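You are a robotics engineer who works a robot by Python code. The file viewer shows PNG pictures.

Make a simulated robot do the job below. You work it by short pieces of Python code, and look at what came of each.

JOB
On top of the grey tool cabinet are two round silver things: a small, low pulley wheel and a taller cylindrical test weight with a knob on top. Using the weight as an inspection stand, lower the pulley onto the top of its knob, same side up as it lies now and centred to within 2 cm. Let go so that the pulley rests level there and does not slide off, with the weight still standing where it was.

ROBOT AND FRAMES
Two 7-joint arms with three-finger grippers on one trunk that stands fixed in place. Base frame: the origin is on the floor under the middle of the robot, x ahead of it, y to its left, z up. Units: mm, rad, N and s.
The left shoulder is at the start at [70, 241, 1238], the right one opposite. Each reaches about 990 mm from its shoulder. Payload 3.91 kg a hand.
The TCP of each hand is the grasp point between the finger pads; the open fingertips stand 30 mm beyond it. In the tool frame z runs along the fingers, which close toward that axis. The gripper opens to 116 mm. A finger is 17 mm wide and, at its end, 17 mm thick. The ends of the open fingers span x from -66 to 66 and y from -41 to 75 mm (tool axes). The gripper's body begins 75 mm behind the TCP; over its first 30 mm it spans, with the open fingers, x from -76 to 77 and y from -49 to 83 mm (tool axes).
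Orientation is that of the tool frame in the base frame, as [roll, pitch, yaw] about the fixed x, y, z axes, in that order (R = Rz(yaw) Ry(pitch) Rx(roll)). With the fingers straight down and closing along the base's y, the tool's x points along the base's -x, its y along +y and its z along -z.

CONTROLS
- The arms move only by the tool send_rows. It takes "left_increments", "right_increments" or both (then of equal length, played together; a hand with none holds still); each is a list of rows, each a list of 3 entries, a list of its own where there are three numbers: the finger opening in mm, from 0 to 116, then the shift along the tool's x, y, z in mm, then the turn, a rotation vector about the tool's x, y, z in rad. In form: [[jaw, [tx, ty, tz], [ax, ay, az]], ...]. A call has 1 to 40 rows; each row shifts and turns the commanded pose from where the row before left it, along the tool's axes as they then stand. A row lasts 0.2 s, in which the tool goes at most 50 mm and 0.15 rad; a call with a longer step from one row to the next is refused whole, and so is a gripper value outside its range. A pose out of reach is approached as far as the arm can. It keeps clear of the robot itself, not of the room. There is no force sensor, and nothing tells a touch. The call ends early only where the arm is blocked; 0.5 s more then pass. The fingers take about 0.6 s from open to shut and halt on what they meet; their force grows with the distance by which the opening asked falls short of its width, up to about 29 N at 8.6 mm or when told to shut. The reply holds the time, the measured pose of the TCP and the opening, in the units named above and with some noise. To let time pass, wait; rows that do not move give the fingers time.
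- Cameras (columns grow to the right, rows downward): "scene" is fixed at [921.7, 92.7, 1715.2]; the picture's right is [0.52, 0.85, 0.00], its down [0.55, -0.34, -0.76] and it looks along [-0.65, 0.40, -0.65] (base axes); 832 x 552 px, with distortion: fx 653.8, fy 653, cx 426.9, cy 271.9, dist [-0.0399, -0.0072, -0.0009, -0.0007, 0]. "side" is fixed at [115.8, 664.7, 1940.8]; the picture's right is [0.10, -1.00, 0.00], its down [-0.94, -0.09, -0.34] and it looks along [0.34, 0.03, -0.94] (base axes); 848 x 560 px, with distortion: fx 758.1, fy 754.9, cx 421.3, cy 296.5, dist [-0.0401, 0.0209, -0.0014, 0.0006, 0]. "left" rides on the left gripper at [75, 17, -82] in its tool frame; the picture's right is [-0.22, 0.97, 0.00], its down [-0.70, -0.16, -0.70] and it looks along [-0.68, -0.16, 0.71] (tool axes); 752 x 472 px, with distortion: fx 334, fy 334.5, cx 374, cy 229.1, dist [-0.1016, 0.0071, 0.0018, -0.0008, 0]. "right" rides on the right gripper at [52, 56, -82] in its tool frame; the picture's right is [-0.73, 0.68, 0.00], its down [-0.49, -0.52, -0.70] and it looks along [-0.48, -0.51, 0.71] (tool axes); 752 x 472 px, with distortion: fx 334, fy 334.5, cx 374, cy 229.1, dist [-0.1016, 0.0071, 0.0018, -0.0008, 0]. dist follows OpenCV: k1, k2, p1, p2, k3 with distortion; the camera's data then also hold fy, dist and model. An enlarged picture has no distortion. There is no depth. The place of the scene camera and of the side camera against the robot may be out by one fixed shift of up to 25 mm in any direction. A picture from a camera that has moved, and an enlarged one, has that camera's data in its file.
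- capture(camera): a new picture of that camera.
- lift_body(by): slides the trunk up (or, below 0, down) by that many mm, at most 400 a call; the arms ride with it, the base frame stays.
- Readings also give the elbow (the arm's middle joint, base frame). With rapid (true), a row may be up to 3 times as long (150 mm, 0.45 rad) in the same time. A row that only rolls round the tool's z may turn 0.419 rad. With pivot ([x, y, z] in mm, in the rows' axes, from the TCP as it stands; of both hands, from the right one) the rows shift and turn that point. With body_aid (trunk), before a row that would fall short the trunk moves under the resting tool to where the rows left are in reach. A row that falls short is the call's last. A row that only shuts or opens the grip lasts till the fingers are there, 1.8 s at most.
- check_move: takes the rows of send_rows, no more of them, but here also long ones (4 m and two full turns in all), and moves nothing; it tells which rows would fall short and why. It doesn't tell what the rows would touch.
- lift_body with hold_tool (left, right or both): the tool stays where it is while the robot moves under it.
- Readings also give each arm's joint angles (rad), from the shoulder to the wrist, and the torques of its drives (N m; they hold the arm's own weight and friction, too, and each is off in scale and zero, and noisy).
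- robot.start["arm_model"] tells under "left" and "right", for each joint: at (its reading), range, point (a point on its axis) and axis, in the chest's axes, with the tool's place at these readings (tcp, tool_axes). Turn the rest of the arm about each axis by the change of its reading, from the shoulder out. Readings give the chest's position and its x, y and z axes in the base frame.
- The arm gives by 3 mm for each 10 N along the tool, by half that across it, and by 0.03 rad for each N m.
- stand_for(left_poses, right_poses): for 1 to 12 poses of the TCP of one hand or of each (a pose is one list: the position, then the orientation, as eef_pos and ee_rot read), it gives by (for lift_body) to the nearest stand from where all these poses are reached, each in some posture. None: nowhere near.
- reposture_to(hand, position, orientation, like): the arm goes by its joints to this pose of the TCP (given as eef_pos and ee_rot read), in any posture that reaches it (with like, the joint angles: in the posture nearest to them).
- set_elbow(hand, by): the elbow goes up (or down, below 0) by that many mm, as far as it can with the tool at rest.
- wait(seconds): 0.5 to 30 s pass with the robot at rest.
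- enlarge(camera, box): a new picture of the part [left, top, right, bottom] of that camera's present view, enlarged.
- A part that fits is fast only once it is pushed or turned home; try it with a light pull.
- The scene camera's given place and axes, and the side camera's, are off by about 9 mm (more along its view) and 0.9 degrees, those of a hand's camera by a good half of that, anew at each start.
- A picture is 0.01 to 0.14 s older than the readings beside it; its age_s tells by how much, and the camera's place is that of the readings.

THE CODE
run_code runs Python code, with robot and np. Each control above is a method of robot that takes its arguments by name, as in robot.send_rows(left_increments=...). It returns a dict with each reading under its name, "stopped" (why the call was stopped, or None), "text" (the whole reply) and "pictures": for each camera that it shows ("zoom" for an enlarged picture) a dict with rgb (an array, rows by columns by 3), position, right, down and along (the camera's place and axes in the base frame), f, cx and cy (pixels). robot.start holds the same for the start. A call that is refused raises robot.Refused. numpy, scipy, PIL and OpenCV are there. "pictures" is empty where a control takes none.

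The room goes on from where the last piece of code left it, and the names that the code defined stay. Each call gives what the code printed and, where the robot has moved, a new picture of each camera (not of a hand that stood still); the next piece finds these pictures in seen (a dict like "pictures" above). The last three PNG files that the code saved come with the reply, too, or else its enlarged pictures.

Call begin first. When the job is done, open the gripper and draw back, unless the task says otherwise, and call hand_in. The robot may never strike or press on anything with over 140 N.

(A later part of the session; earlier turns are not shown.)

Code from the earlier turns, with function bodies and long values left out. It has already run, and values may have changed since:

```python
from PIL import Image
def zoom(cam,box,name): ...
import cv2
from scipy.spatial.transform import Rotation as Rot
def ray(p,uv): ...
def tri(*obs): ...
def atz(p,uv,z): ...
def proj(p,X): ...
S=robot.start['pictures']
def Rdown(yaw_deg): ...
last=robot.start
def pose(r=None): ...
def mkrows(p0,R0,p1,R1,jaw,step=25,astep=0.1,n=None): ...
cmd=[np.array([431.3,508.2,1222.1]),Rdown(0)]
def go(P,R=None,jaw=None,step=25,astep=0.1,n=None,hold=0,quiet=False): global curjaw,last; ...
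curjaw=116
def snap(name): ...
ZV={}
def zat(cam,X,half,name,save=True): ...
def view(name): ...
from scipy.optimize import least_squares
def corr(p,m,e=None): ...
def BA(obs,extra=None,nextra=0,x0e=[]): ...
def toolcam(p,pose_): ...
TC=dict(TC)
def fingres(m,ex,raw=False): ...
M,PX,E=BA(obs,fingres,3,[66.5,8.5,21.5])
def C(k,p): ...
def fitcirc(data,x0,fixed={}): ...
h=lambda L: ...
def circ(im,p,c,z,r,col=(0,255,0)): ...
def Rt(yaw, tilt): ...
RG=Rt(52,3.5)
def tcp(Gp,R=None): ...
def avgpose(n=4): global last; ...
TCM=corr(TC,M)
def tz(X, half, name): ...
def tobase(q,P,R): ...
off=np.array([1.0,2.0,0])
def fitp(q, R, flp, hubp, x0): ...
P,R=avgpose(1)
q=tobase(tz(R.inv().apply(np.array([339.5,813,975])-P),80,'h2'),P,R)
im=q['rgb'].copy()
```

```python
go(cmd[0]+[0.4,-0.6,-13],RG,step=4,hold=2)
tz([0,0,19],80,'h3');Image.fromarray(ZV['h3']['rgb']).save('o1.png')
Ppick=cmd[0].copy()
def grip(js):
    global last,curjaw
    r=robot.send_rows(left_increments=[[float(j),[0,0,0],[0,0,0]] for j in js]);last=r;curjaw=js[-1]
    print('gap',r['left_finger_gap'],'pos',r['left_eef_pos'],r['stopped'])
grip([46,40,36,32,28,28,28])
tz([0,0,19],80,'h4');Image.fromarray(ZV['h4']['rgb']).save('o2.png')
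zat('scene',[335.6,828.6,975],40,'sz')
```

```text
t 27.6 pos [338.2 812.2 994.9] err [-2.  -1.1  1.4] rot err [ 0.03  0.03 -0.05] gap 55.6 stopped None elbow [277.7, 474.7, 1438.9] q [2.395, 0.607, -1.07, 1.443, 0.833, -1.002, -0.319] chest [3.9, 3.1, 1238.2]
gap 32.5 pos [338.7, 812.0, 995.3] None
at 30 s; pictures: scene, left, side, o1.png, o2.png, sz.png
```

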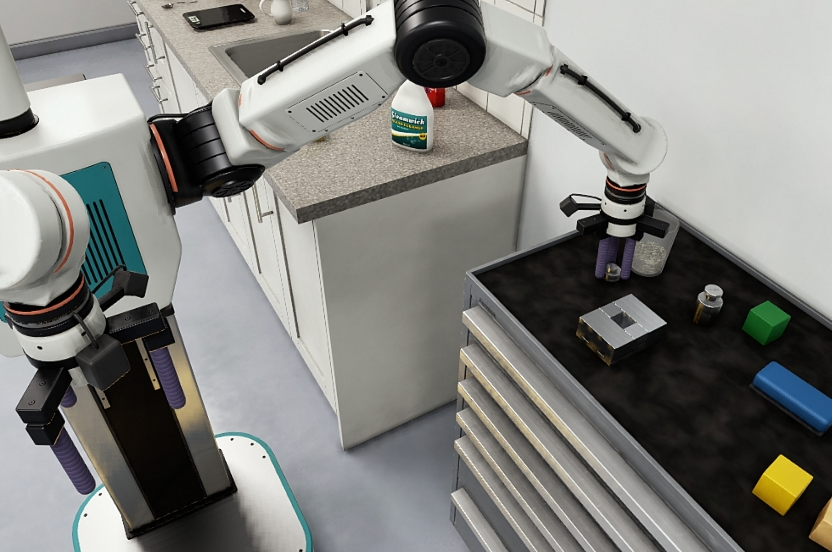

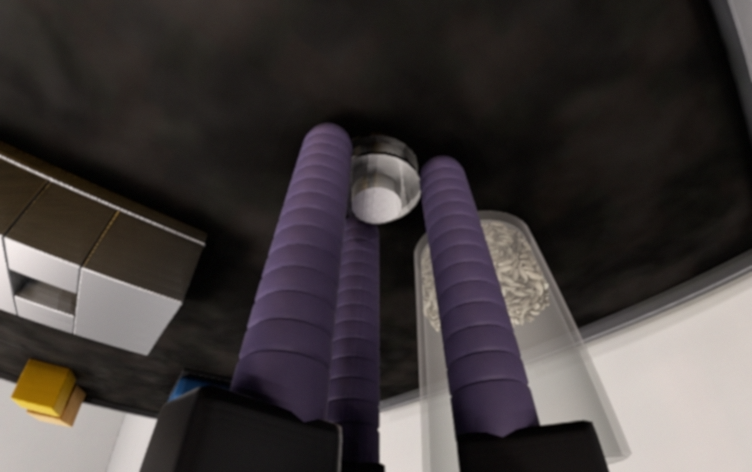

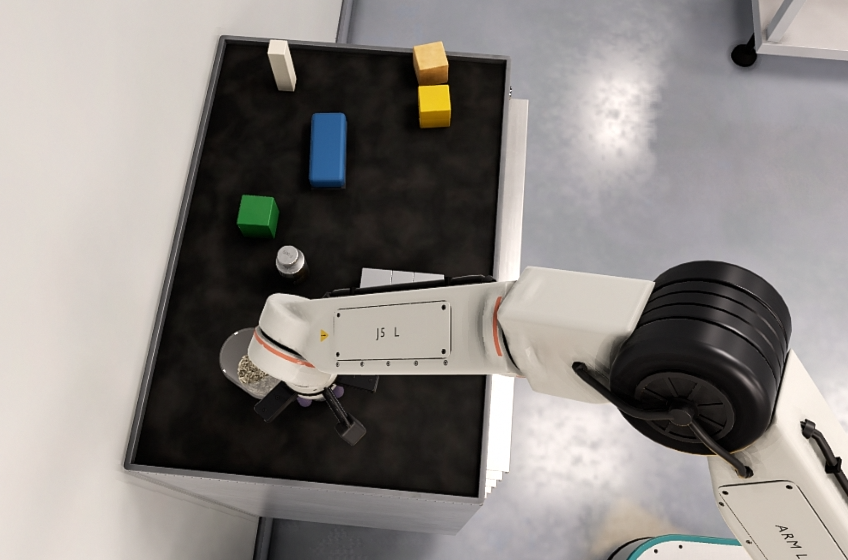

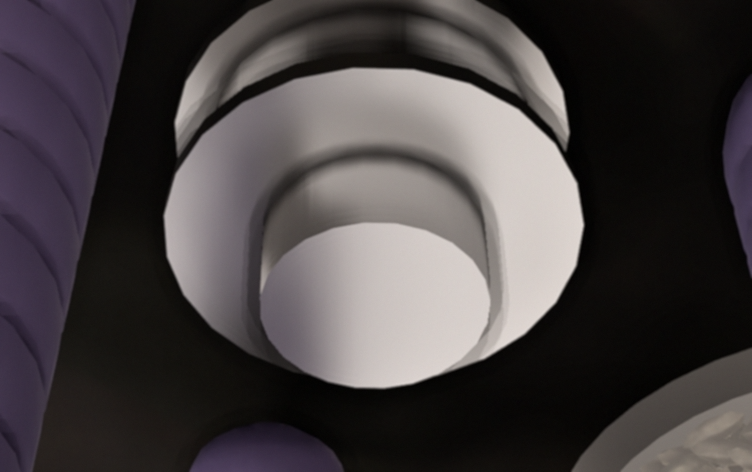

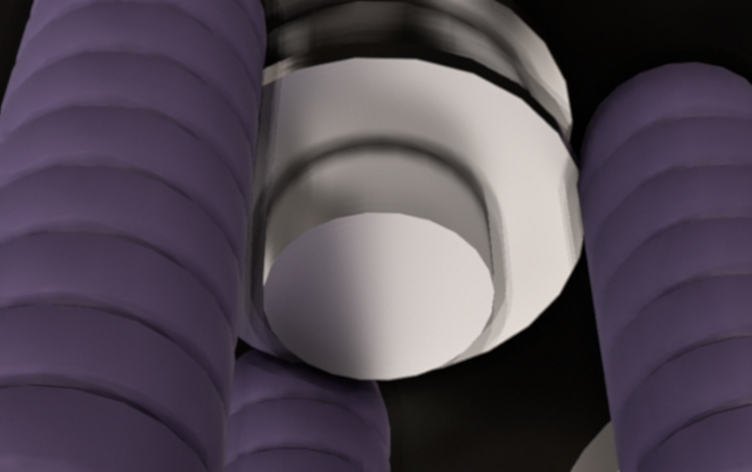

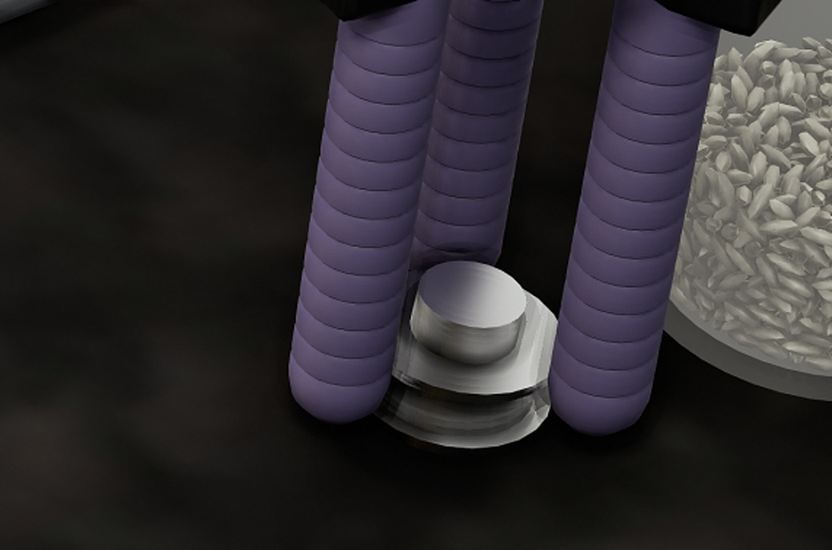

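```python
fitp(ZV['h3'],R,[(164,216),(584,222),(380,68),(500,348)],[(261,302),(490,303),(378,223),(376,388)],[0,0,-20])
xg=fitp(ZV['h4'],R,[(583,235),(380,58),(500,342),(530,104)],[(264,293),(494,295),(380,213),(378,379)],[0,0,-20])
go(cmd[0]+[0,0,20],RG,step=5,hold=3)
tz([0,0,19],80,'h5');Image.fromarray(ZV['h5']['rgb']).save('o2.png')
zat('scene',[335.6,828.6,985],40,'sz')
```

```text
rel TCP [  1.6   1.3 -20. ] rel G [0.9 0.2 1.5] rms 0.07
rel TCP [  1.1   1.2 -20.5] rel G [0.3 0.1 0.9] rms 0.07
t 31.3 pos [ 338.5  811.6 1014. ] err [-1.7 -1.7  0.5] rot err [ 0.16 -0.07  0.01] gap 32.5 stopped None elbow [273.4, 466.1, 1448.5] q [2.424, 0.585, -1.093, 1.447, 0.826, -1.031, -0.298] chest [3.9, 3.2, 1238.2]
at 31 s; pictures: scene, left, side, o2.png, sz.png
```

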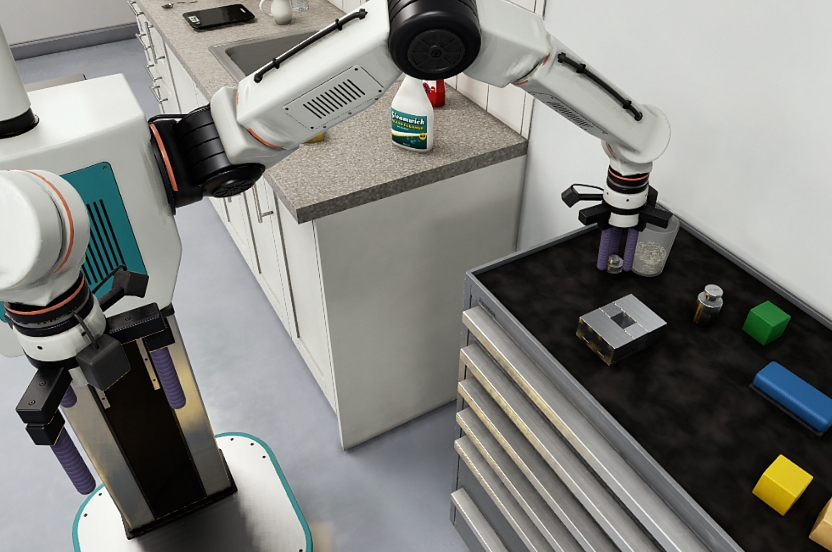

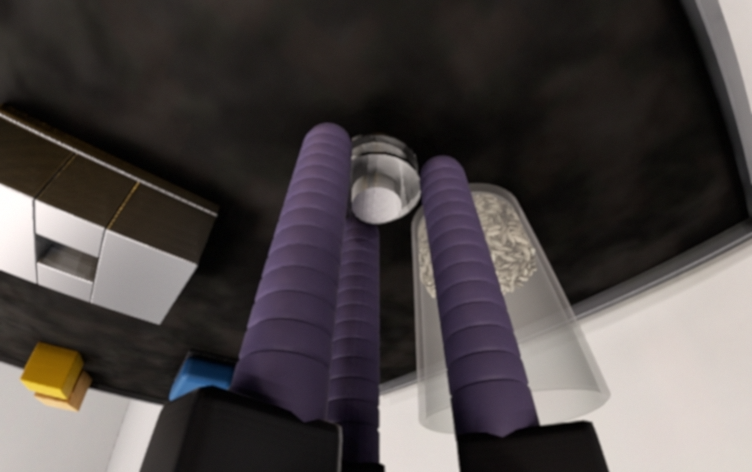

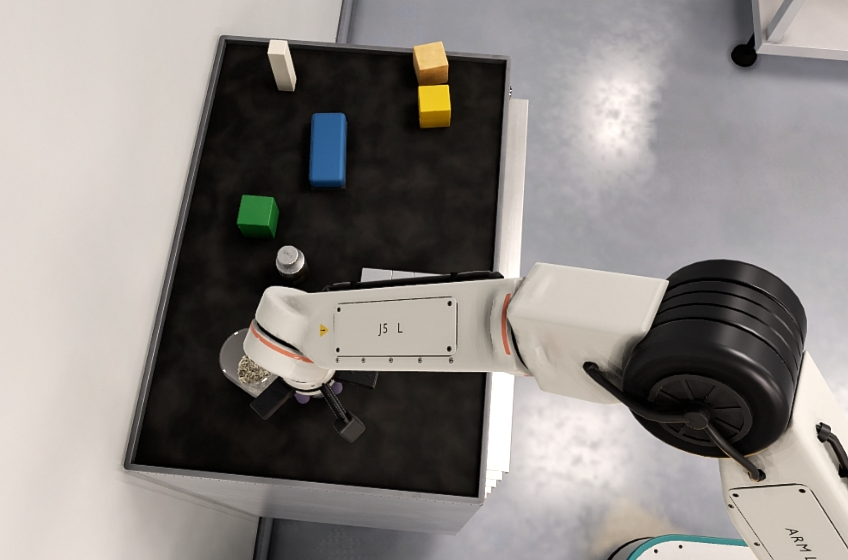

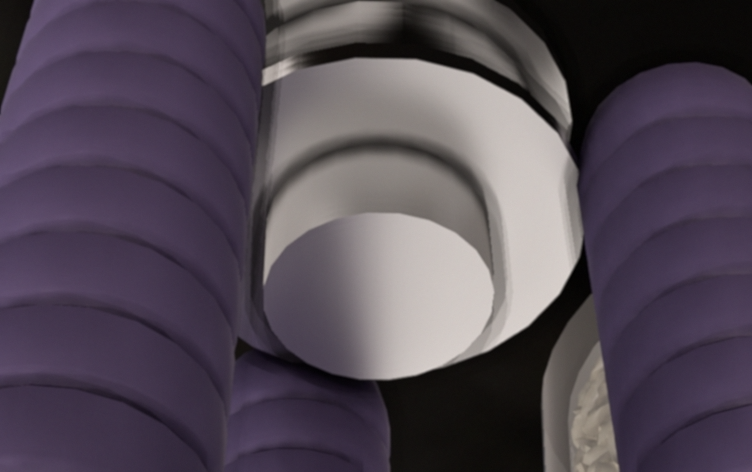

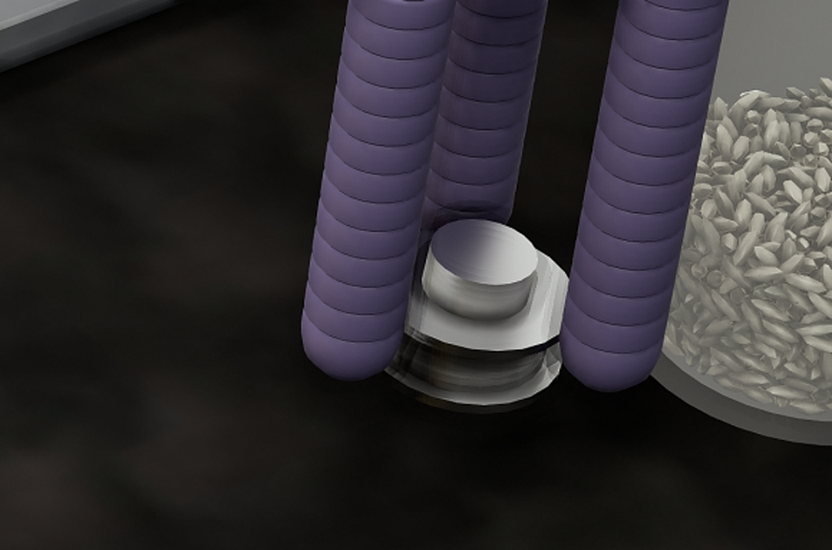

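```python
off=np.array([1.0,1.5,0])
go(tcp((339.5,812,1088))+off,RG,step=12)
go(tcp((440,835,1088))+off,RG,step=15)
go(tcp((500,870.4,1084))+off,RG,step=8,hold=3)
P,R=avgpose(1)
q=tobase(tz(R.inv().apply(np.array([500,870.4,1045])-P),110,'k1'),P,R)
im=q['rgb'].copy();circ(im,q,(500,870.4),1026.4,13)
Image.fromarray(im).save('o.png')
zat('scene',[499.3,886.6,1025],60,'sz')
```

```text
t 33.5 pos [ 339.3  808.6 1110.9] err [-0.5 -3.8  1.4] rot err [ 0.16 -0.07  0.01] gap 32.5 stopped None elbow [257.3, 439.8, 1489.0] q [2.536, 0.483, -1.192, 1.421, 0.822, -1.227, -0.192] chest [3.0, 3.2, 1236.8]
t 35.4 pos [ 439.1  832.3 1110.5] err [-1.2 -3.1  1. ] rot err [ 0.17 -0.15  0.01] gap 32.5 stopped None elbow [288.2, 465.7, 1437.8] q [2.365, 0.576, -1.035, 1.073, 0.859, -1.395, 0.063] chest [3.4, 3.5, 1237.0]
t 38.6 pos [ 501.1  869.5 1106.3] err [ 0.8 -1.3  0.8] rot err [ 0.08 -0.08  0.06] gap 32.5 stopped None elbow [291.9, 515.0, 1353.6] q [2.14, 0.764, -0.853, 0.571, 0.909, -1.649, 0.321] chest [4.6, 2.0, 1237.8]
avg TCP [ 499.6  869.6 1105.5] G [ 500.3  870.7 1084. ] z axis [ 0.0345  0.0517 -0.9981] gap 32.5 sd [0. 0. 0.]
at 39 s; pictures: scene, left, side, o.png, sz.png
```

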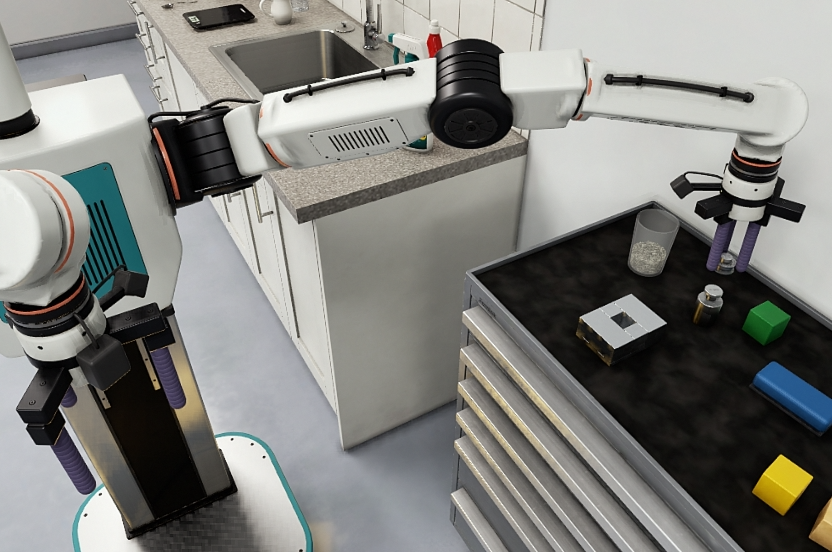

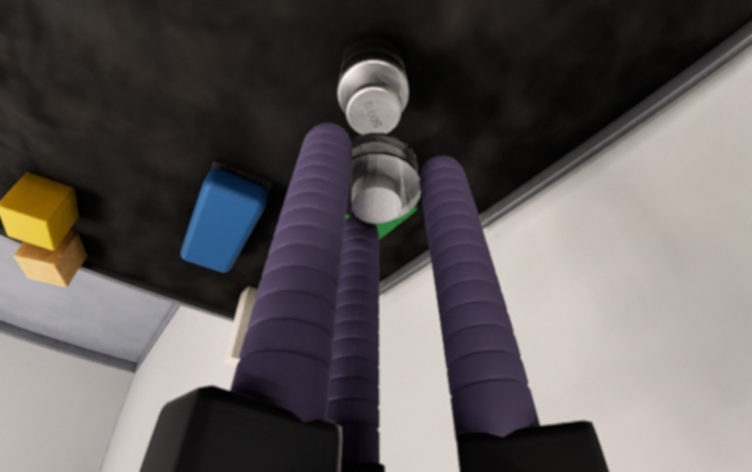

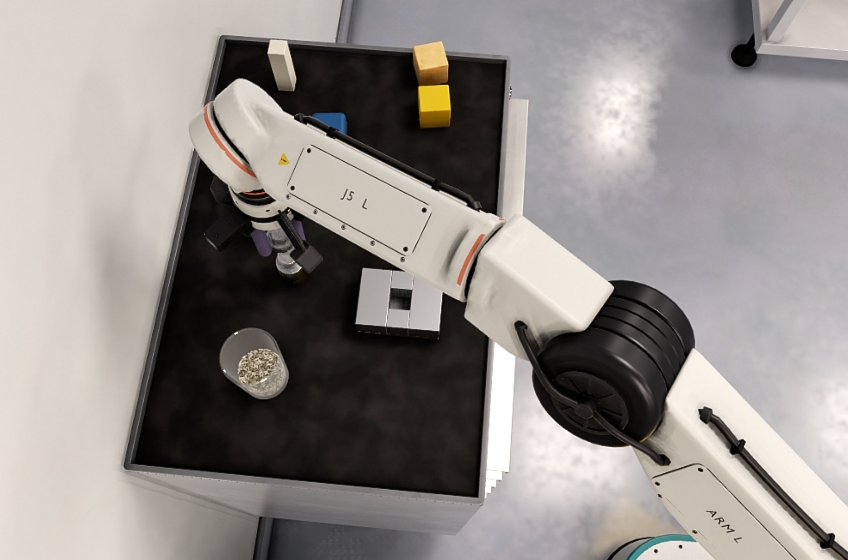

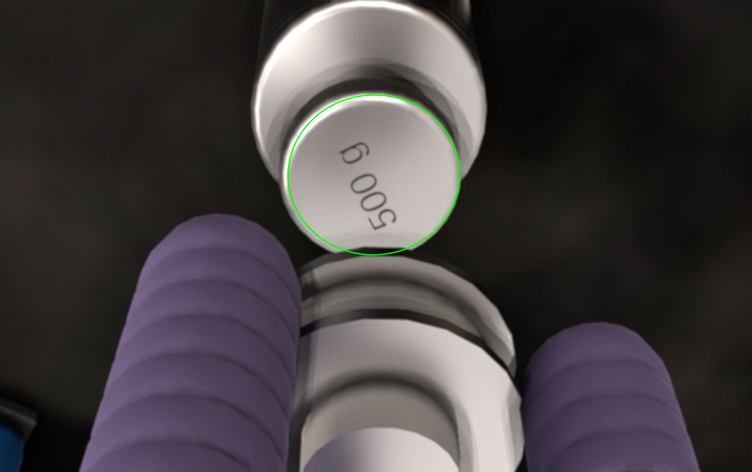

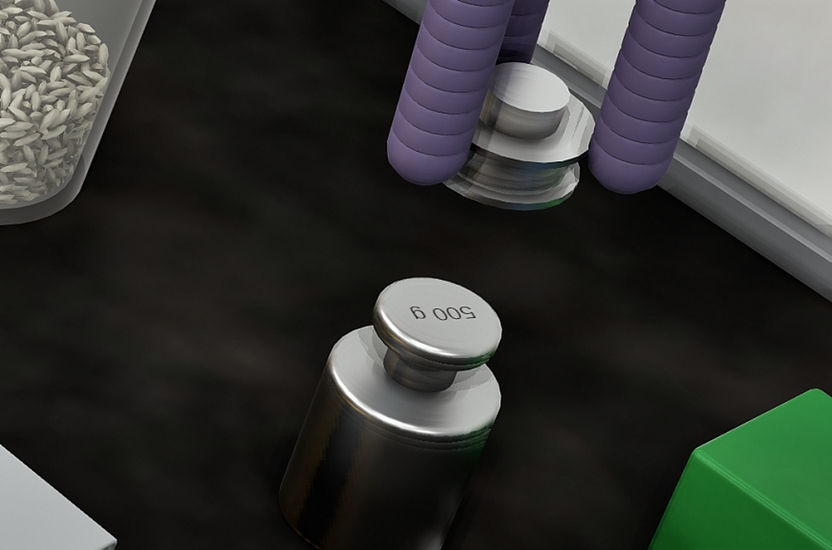

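```python
def relknob(qh,R,uvh,qs,uv_hub,uv_kn,P):
    hubW=P+xg+[0,0,8]
    o,d=ray(qs,uv_hub);v=hubW-o;shift=v-d*(v@d)
    s=dict(qs);s['position']=qs['position']+shift
    X,e=tri((tobase(qh,P,R),uvh),(s,uv_kn))
    print('knob',X,e,'knob - pulley bottom',(X-(P+xg-[0,0,14])).round(1))
relknob(ZV['k1'],R,(371,175),ZV['sz'],(530,87),(438,314),P)
go(cmd[0]+[0,-0.5,-38],RG,step=6,hold=3)
P,R=avgpose(1)
q=tobase(tz(R.inv().apply(np.array([500,870.4,1030])-P),90,'k2'),P,R)
im=q['rgb'].copy();circ(im,q,(500,870.4),1026.4,13)
Image.fromarray(im).save('o.png')
zat('scene',[499.3,886.6,1015],45,'sz2');zat('side',[499.3,886.6,1015],45,'sd2')
```

```text
knob [ 500.2  870.1 1024.9] [0.1, 0.1] knob - pulley bottom [ -0.5  -0.7 -46.1]
t 41.2 pos [ 498.7  868.  1069. ] err [-1.6 -2.3  1.5] rot err [ 0.07 -0.    0.01] gap 32.5 stopped None elbow [297.1, 512.2, 1344.5] q [2.101, 0.759, -0.836, 0.632, 0.894, -1.553, 0.264] chest [4.7, 2.3, 1237.8]
avg TCP [ 498.6  868.  1068.9] G [ 499.3  869.1 1047.4] z axis [ 0.0345  0.0517 -0.9981] gap 32.5 sd [0. 0. 0.]
at 42 s; pictures: scene, left, side, o.png, sz2.png, sd2.png
```

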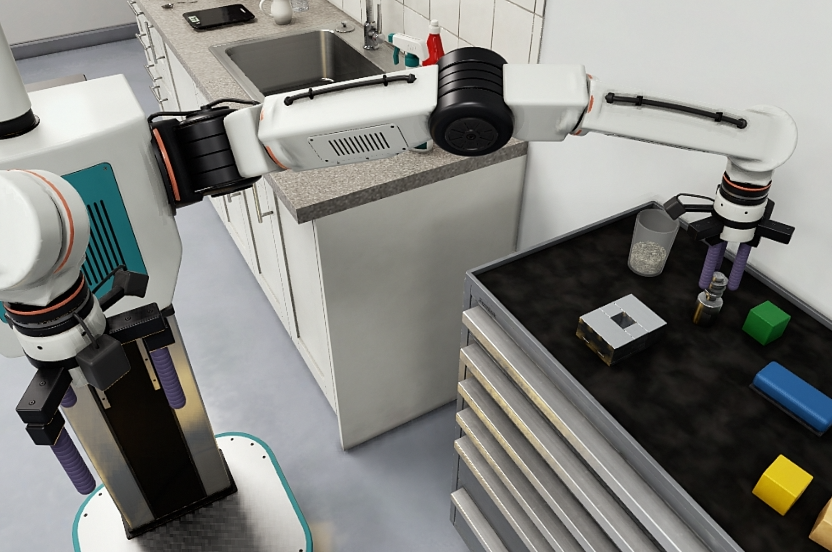

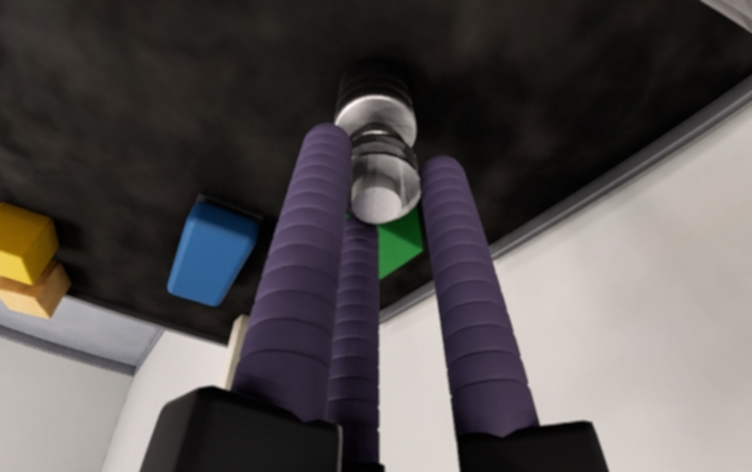

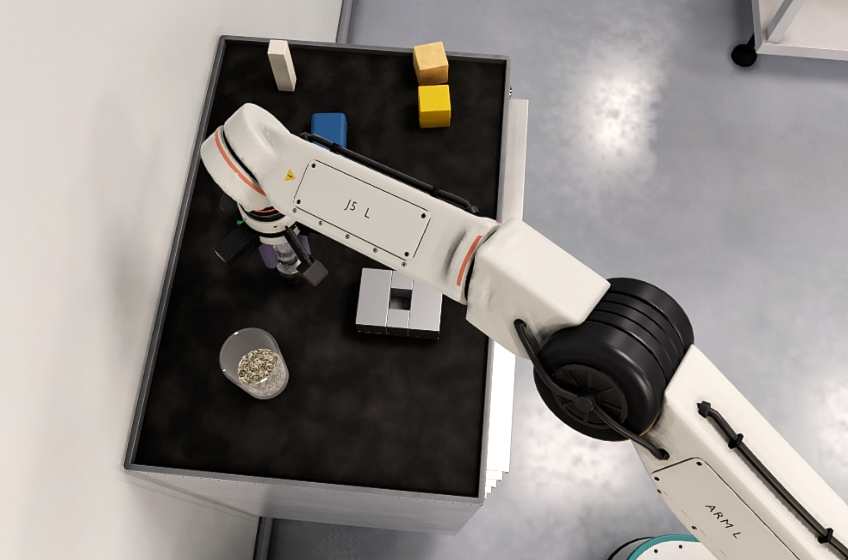

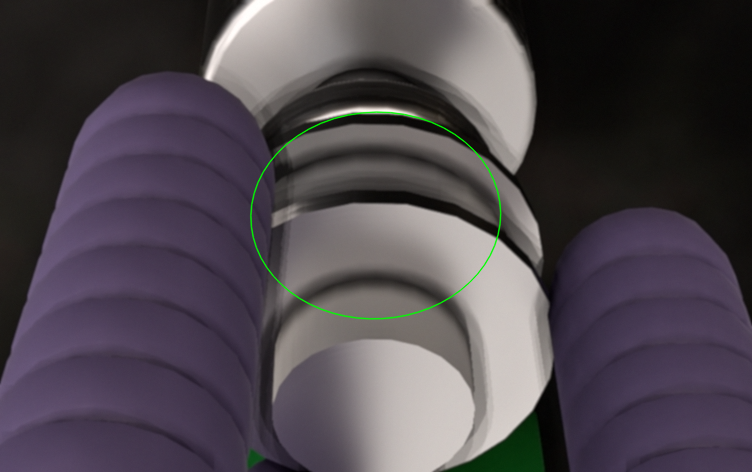

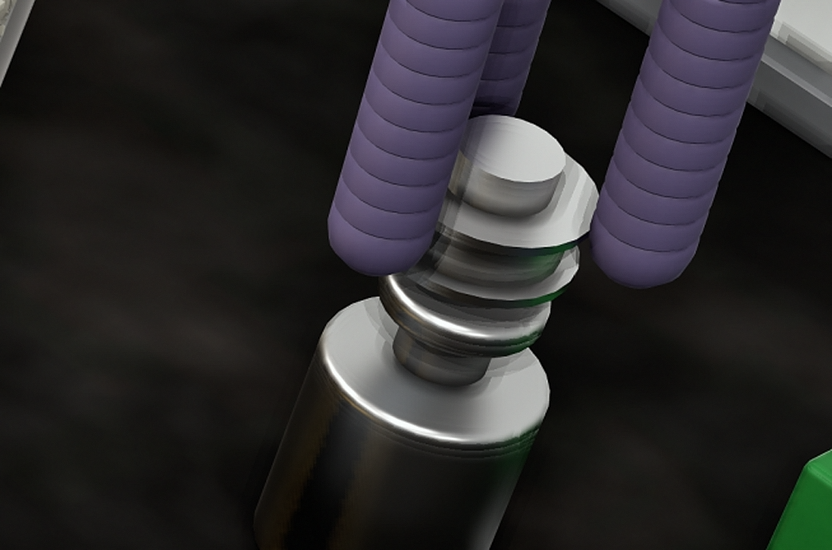

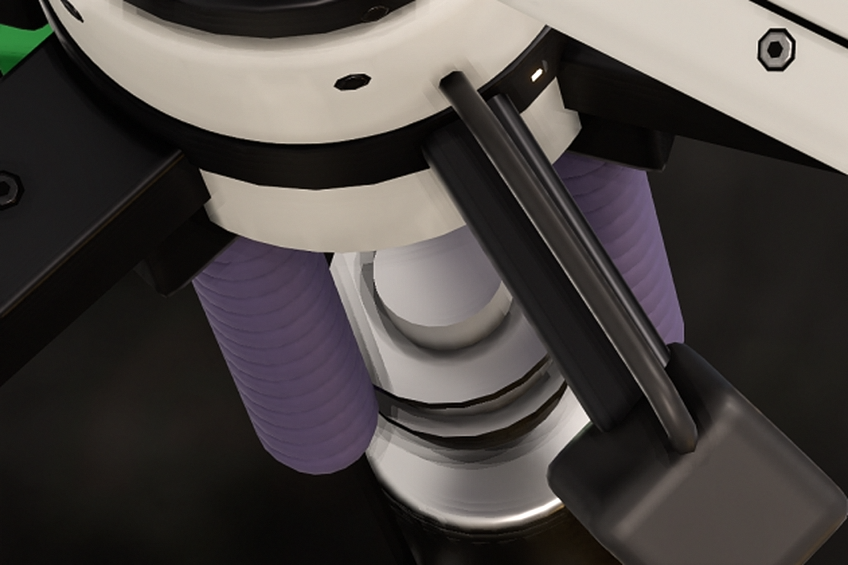

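```python
ok,dk=ray(ZV['sz'],(438,314));KW=np.array([500.2,870.1,1025.5]);v=KW-ok;SH=v-dk*(v@dk)
def hubrel(z,uv):
    s=dict(z);s['position']=z['position']+SH;o,d=ray(s,uv)
    t=((KW-o)[:2]@d[:2])/(d[:2]@d[:2]);X=o+t*d
    return (X-KW-[0,0,22]).round(2)
print('gap (x,y lateral; z)',hubrel(ZV['sz'],(530,87)),hubrel(ZV['sz2'],(511,148)))
g=lambda z:cv2.cvtColor(z['rgb'],cv2.COLOR_RGB2GRAY)
T=g(ZV['sz2'])[125:225,480:580];Tw=g(ZV['sz2'])[380:470,330:540]
def match(z,T,x0,y0):
    m=cv2.matchTemplate(g(z),T,cv2.TM_CCOEFF_NORMED);_,s,_,(x,y)=cv2.minMaxLoc(m)
    sub=lambda a,b,c:0.5*(a-c)/(a-2*b+c)
    return np.array([x+sub(*m[y,x-1:x+2])-x0,y+sub(*m[y-1:y+2,x])-y0]),s
def track():
    z=zat('scene',[499.3,886.6,1015],45,'sz3');d,s=match(z,T,480,125);dw,sw=match(z,Tw,330,380)
    print('  cmd z',cmd[0][2].round(1),'hub shift',d.round(1),round(s,2),'gap',hubrel(z,np.array([511,148])+d),'weight shift',dw.round(1),'torq',last['left_joint torques'])
for dz in (-3,-2,-2):
    go(cmd[0]+[0,0,dz],RG,n=2,hold=3);track()
tz([0,0,19],80,'h6');Image.fromarray(ZV['h6']['rgb']).save('o2.png')
```

```text
gap (x,y lateral; z) [ 0.68  0.35 46.4 ] [-0.83 -0.44  8.35]
t 42.8 pos [ 499.4  868.6 1065.4] err [-0.9 -1.7  0.9] rot err [ 0.07 -0.    0.01] gap 32.5 stopped None elbow [300.0, 512.6, 1345.4] q [2.094, 0.763, -0.831, 0.63, 0.894, -1.548, 0.26] chest [4.6, 2.3, 1237.8]
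  cmd z 1064.5 hub shift [-6.  12.9] 1.0 gap [-0.96 -0.5   5.36] weight shift [-0.  0.] torq [19.72, -13.46, -3.03, -9.71, 0.02, -0.16, 0.03]
t 43.9 pos [ 499.1  868.4 1063.1] err [-1.2 -1.9  0.6] rot err [ 0.07 -0.    0.01] gap 32.5 stopped None elbow [300.8, 513.7, 1346.8] q [2.094, 0.761, -0.831, 0.635, 0.892, -1.543, 0.257] chest [4.7, 2.3, 1237.8]
  cmd z 1062.5 hub shift [-9.8 22.9] 1.0 gap [-0.96 -0.5   3.08] weight shift [-0.  0.] torq [20.01, -13.37, -3.26, -9.21, -0.03, -0.03, -0.07]
t 45.0 pos [ 498.3  868.2 1061.1] err [-2.  -2.1  0.6] rot err [ 0.07 -0.    0.01] gap 32.5 stopped None elbow [300.0, 514.0, 1342.9] q [2.091, 0.761, -0.829, 0.639, 0.892, -1.538, 0.255] chest [4.7, 2.4, 1237.8]
  cmd z 1060.5 hub shift [-13.1  32.1] 1.0 gap [-0.92 -0.48  1.01] weight shift [-0.  0.] torq [20.31, -13.07, -3.17, -9.38, -0.03, -0.06, -0.04]
at 45 s; pictures: scene, left, side, sz3.png, o2.png
```

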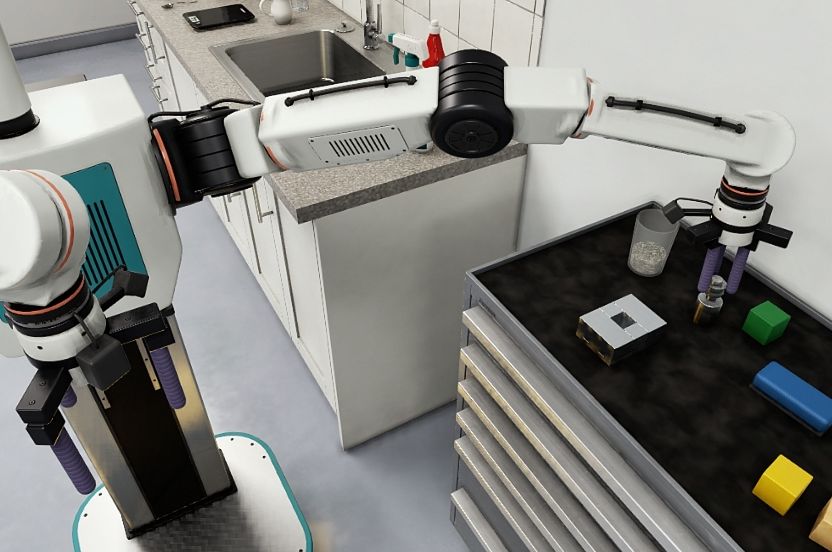

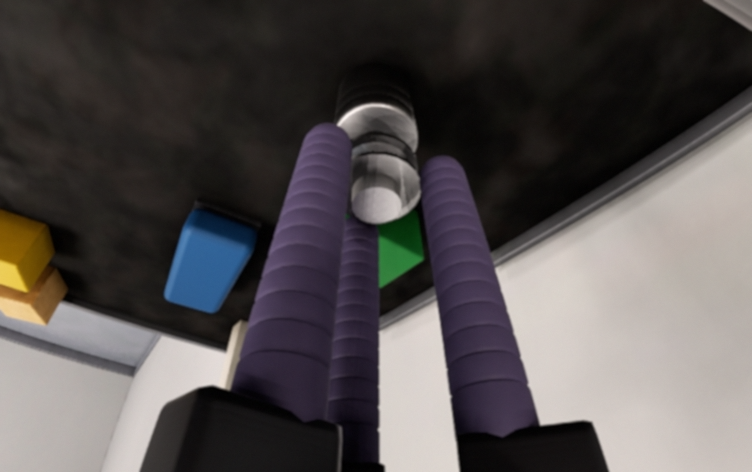

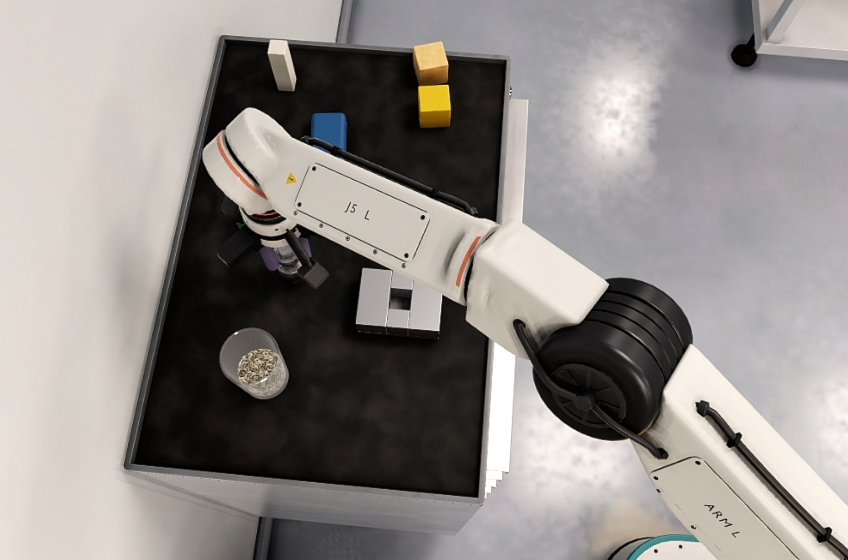

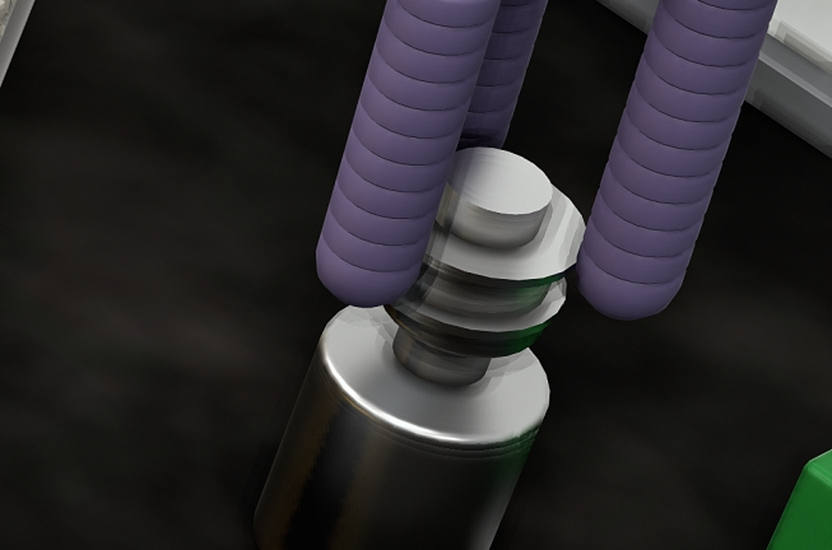

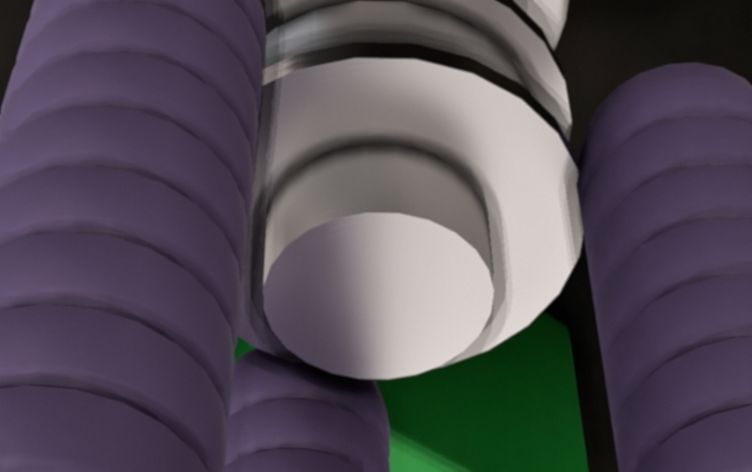

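```python
go(cmd[0]+[0.8,0.6,0],RG,n=2,hold=3);track()
prev=None
for i in range(4):
    z=ZV['sz3'];prev=match(z,T,480,125)[0]
    go(cmd[0]+[0,0,-1],RG,n=2,hold=3);track()
    d=match(ZV['sz3'],T,480,125)[0]
    if d[1]-prev[1]<2.2: print('touch');break
tz([0,0,19],80,'h7');Image.fromarray(ZV['h7']['rgb']).save('o2.png')
```

```text
t 46.1 pos [ 499.   867.5 1063. ] err [-2.1 -3.4  2.5] rot err [ 0.07 -0.    0.01] gap 32.5 stopped None elbow [299.3, 512.4, 1343.7] q [2.087, 0.763, -0.827, 0.63, 0.894, -1.543, 0.258] chest [4.7, 2.3, 1237.8]
  cmd z 1060.5 hub shift [-8.4 32.9] 0.99 gap [-0.27 -0.14  1.15] weight shift [-0.  0.] torq [20.0, -13.21, -3.17, -9.64, 0.0, 0.03, 0.0]
t 47.2 pos [ 499.4  869.3 1060.2] err [-1.7 -1.6  0.7] rot err [ 0.07 -0.    0.01] gap 32.5 stopped None elbow [299.4, 515.5, 1341.9] q [2.084, 0.766, -0.824, 0.625, 0.894, -1.545, 0.26] chest [4.7, 2.3, 1237.8]
  cmd z 1059.5 hub shift [-7.1 33.8] 1.0 gap [-0.05 -0.03  1.07] weight shift [0. 0.] torq [19.7, -13.31, -3.33, -9.83, -0.01, -0.07, -0.05]
touch
at 47 s; pictures: scene, side, sz3.png, o2.png
```

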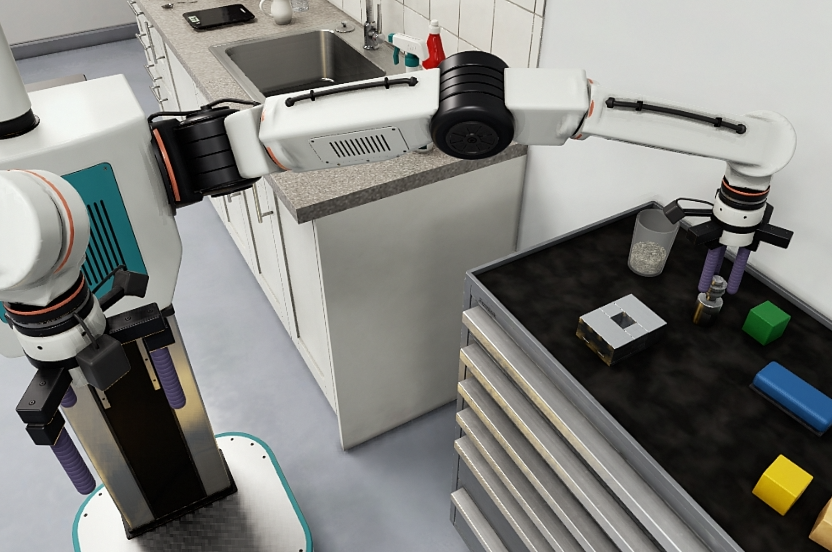

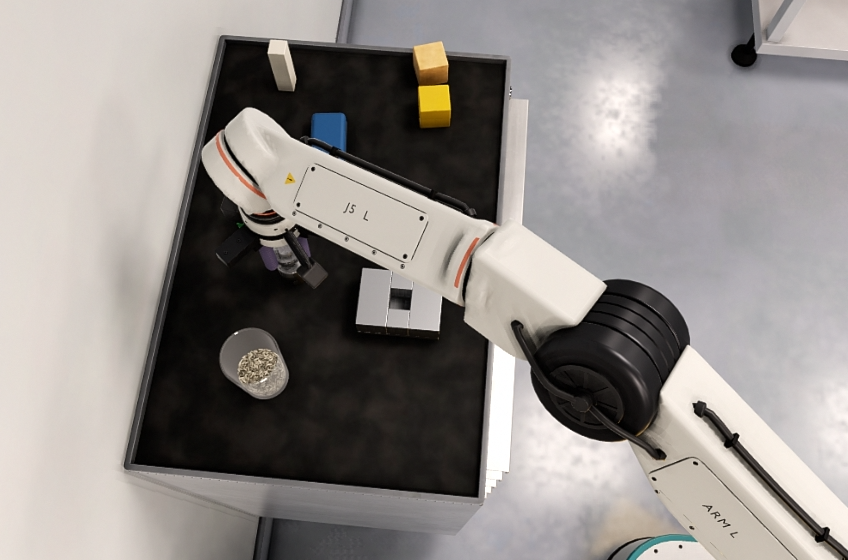

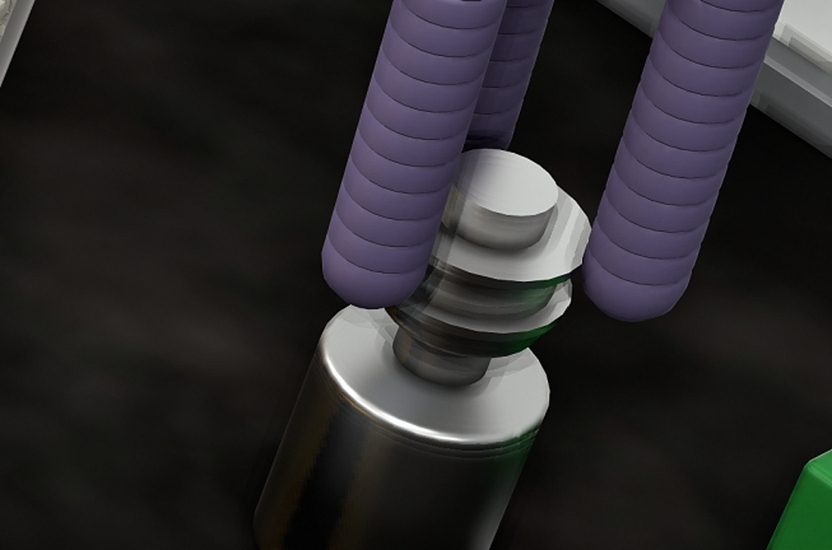

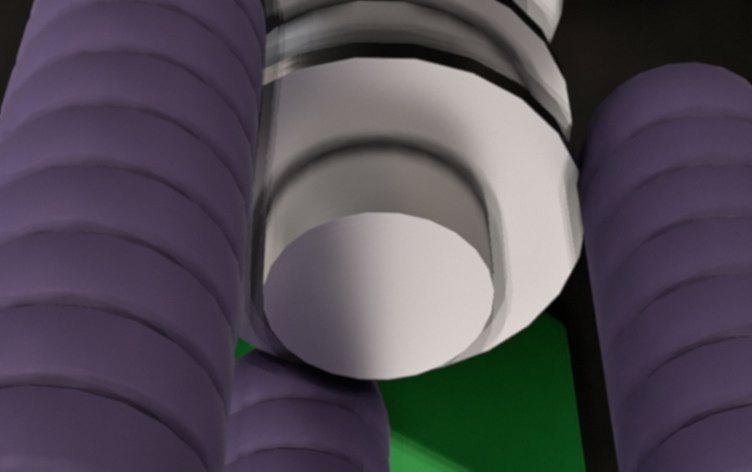

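```python
prev=match(ZV['sz3'],T,480,125)[0]
go(cmd[0]+[0,0,-0.6],RG,n=2,hold=3);track()
d=match(ZV['sz3'],T,480,125)[0]
if d[1]-prev[1]<1.5:
    grip([32,36,40,46,54,64,64]);track()
    tz([0,0,19],80,'h8');Image.fromarray(ZV['h8']['rgb']).save('o2.png')
```

```text
t 48.3 pos [ 500.3  869.4 1059.9] err [-0.8 -1.5  1. ] rot err [ 0.07 -0.    0.01] gap 32.5 stopped None elbow [298.2, 517.4, 1337.9] q [2.079, 0.77, -0.82, 0.614, 0.895, -1.55, 0.265] chest [4.5, 2.1, 1237.8]
  cmd z 1058.9 hub shift [-3.4 36. ] 1.0 gap [0.54 0.28 0.86] weight shift [0. 0.] torq [19.34, -11.89, -3.19, -8.55, 0.05, -0.07, 0.02]
at 48 s; pictures: scene, side, sz3.png
```

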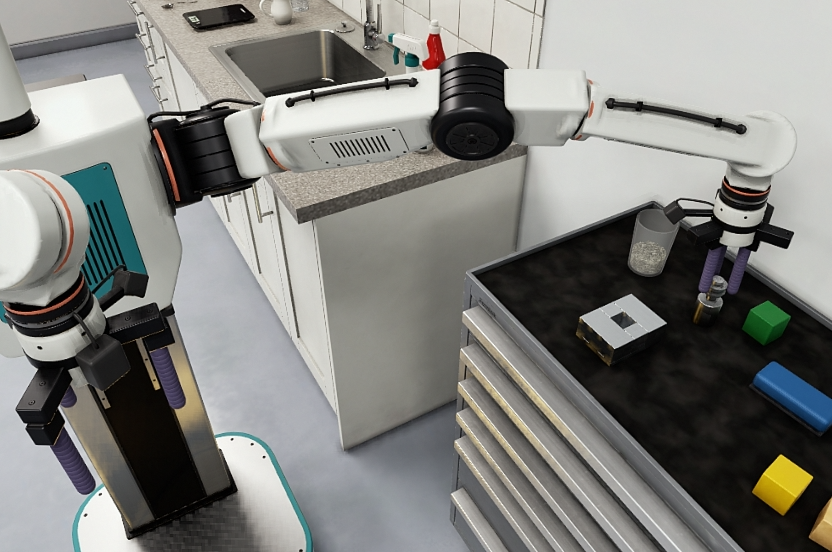

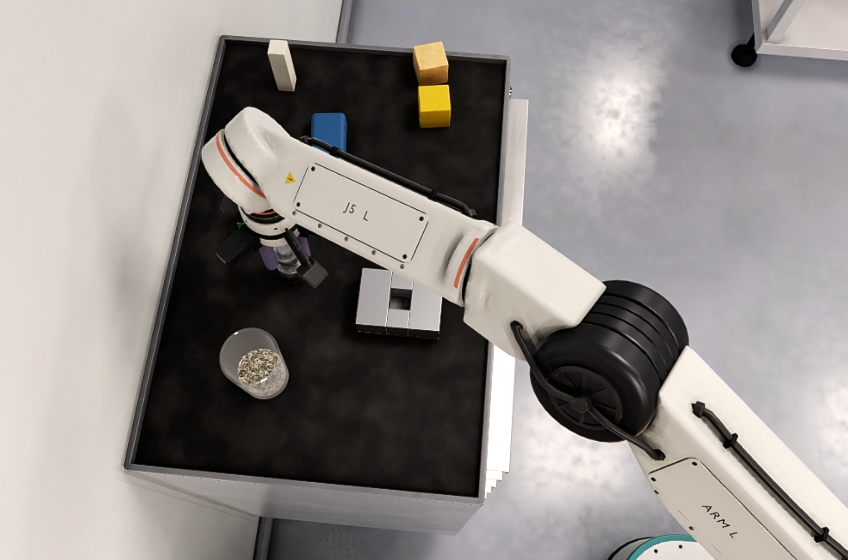

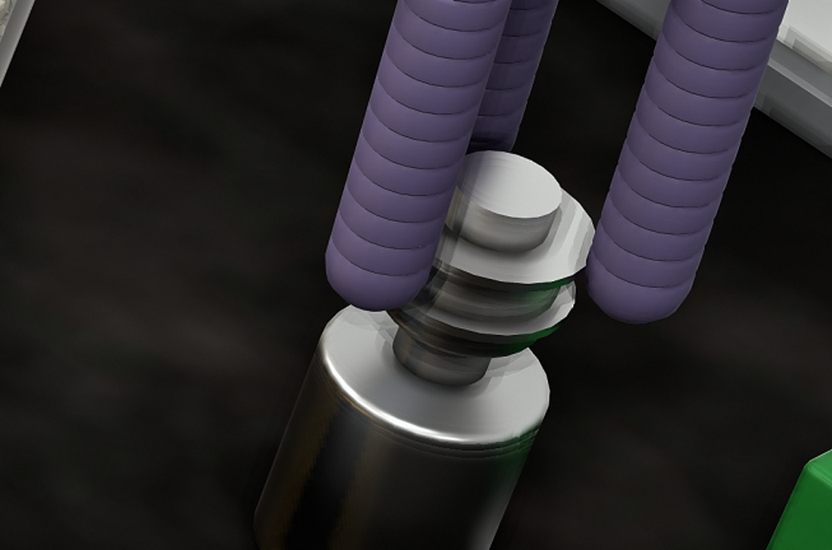

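```python
grip([32,36,40,46,54,64,64]);track()
tz([0,0,19],80,'h8');Image.fromarray(ZV['h8']['rgb']).save('o2.png')
```

```text
gap 64.5 pos [499.5, 869.4, 1060.5] None
  cmd z 1058.9 hub shift [-6.  35.1] 0.95 gap [0.16 0.08 0.87] weight shift [-0.  0.] torq [19.99, -12.95, -2.94, -9.02, 0.02, 0.0, -0.05]
at 51 s; pictures: scene, left, side, sz3.png, o2.png
```

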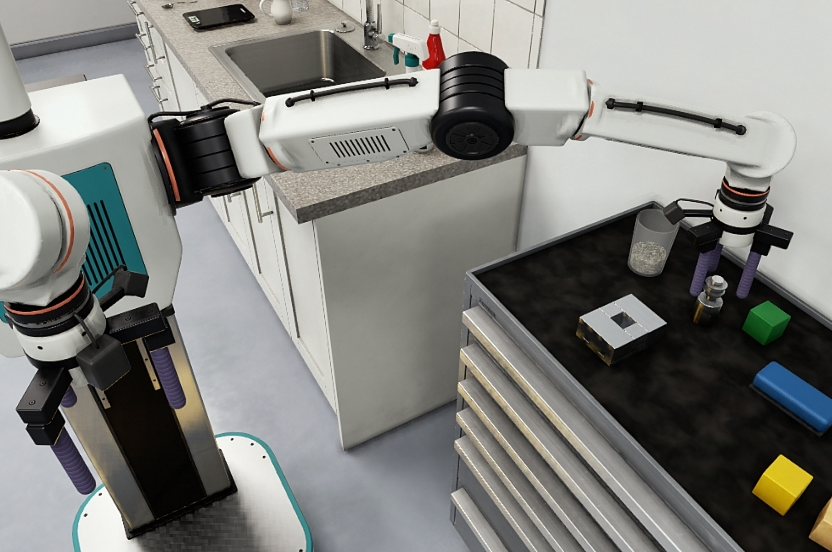

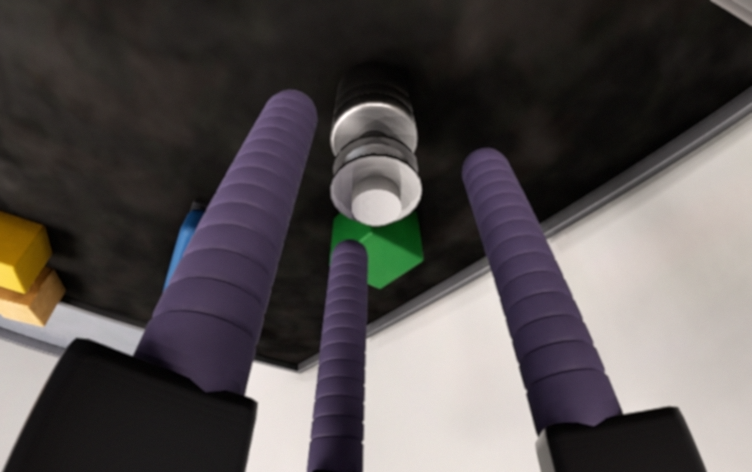

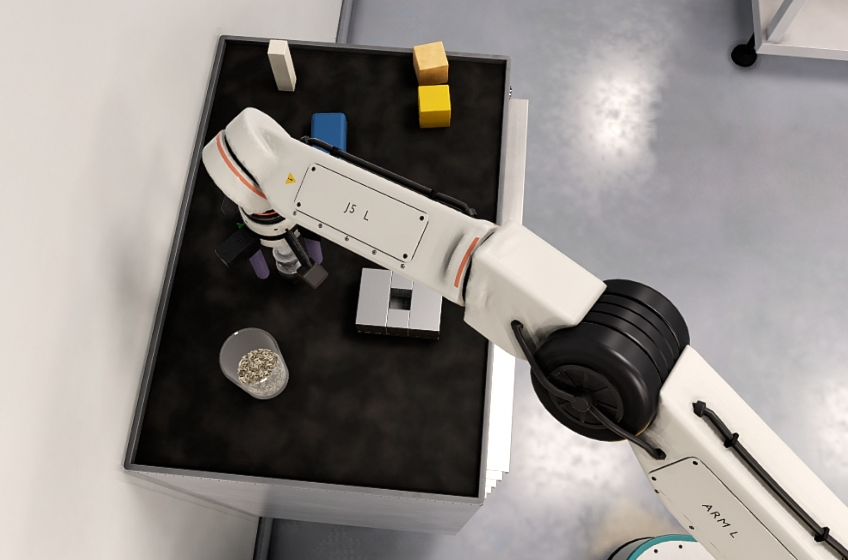

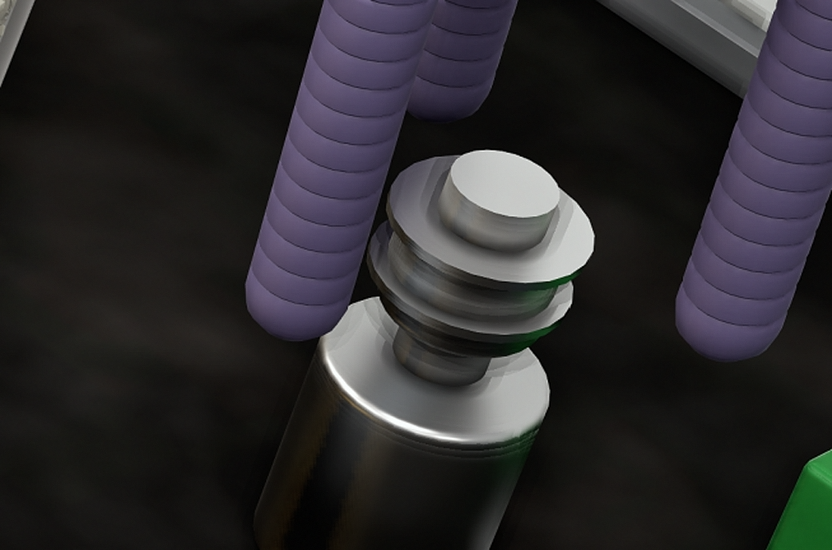

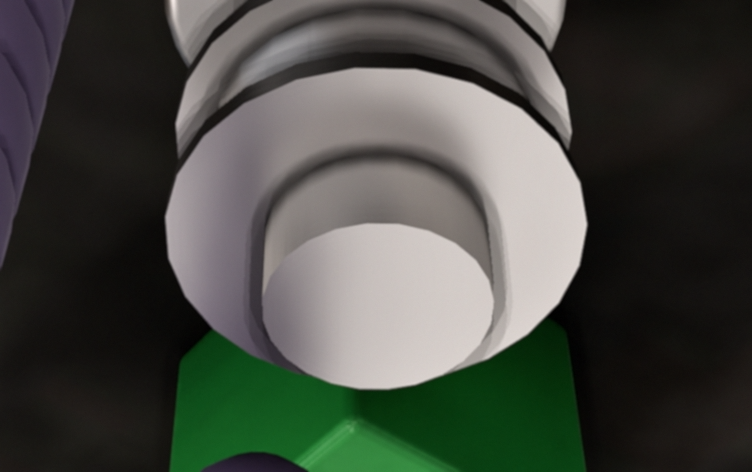

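```python
go(cmd[0]+[-2,-3,55],RG,jaw=80,step=10)
go(cmd[0]+[-25,-40,45],RG,jaw=116,step=15)
go((431,540,1215),Rdown(20),step=30)
track();last=robot.wait(seconds=10);track()
zoom('side',[225,220,360,310],'c2')
a=robot.capture(camera='side')['pictures']['side']['rgb']
Image.fromarray(np.hstack([S['side']['rgb'][20:520,110:530],a[20:520,110:530]])).save('cmp.png')
```

```text
t 52.4 pos [ 497.8  866.1 1115.2] err [-1.3 -1.8  1.3] rot err [0.01 0.19 0.02] gap 80.5 stopped None elbow [291.9, 511.5, 1360.0] q [2.161, 0.749, -0.878, 0.592, 0.918, -1.66, 0.319] chest [3.8, 3.4, 1235.5]
t 53.9 pos [ 474.1  827.9 1161.4] err [ 0.  -0.   2.5] rot err [0.01 0.19 0.13] gap 116.1 stopped None elbow [287.4, 465.2, 1440.4] q [2.377, 0.574, -0.998, 0.929, 0.853, -1.553, 0.223] chest [4.1, 3.7, 1235.5]
t 56.9 pos [ 429.3  536.9 1217. ] err [-1.7 -3.1  2. ] rot err [ 0.13 -0.26 -0.08] gap 116.1 stopped None elbow [225.1, 228.0, 1574.3] q [2.772, -0.103, -0.908, 1.866, 0.773, -1.351, -0.302] chest [3.7, 1.4, 1238.1]
  cmd z 1215.0 hub shift [-6.  35.1] 0.94 gap [0.16 0.08 0.87] weight shift [ 0.  -0.1] torq [14.86, -7.17, -4.41, -9.06, 0.0, -0.08, 0.04]
  cmd z 1215.0 hub shift [-6.  35.1] 0.94 gap [0.16 0.08 0.87] weight shift [ 0.  -0.1] torq [15.92, -7.17, -4.15, -8.71, 0.0, -0.11, -0.03]
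c2 (565, 848, 3) {'position': array([ 115.8,  664.7, 1940.8]), 'right': array([ 0.0967, -0.9953,  0.    ]), 'down': array([-0.9359, -0.091 , -0.3404]), 'along': array([ 0.3388,  0.0329, -0.9403]), 'f': 4724.7, 'cx': 1228.6, 'cy': 479.8, 'age_s': 0.089}
at 67 s; pictures: scene, left, side, sz3.png, c2.png, cmp.png
```

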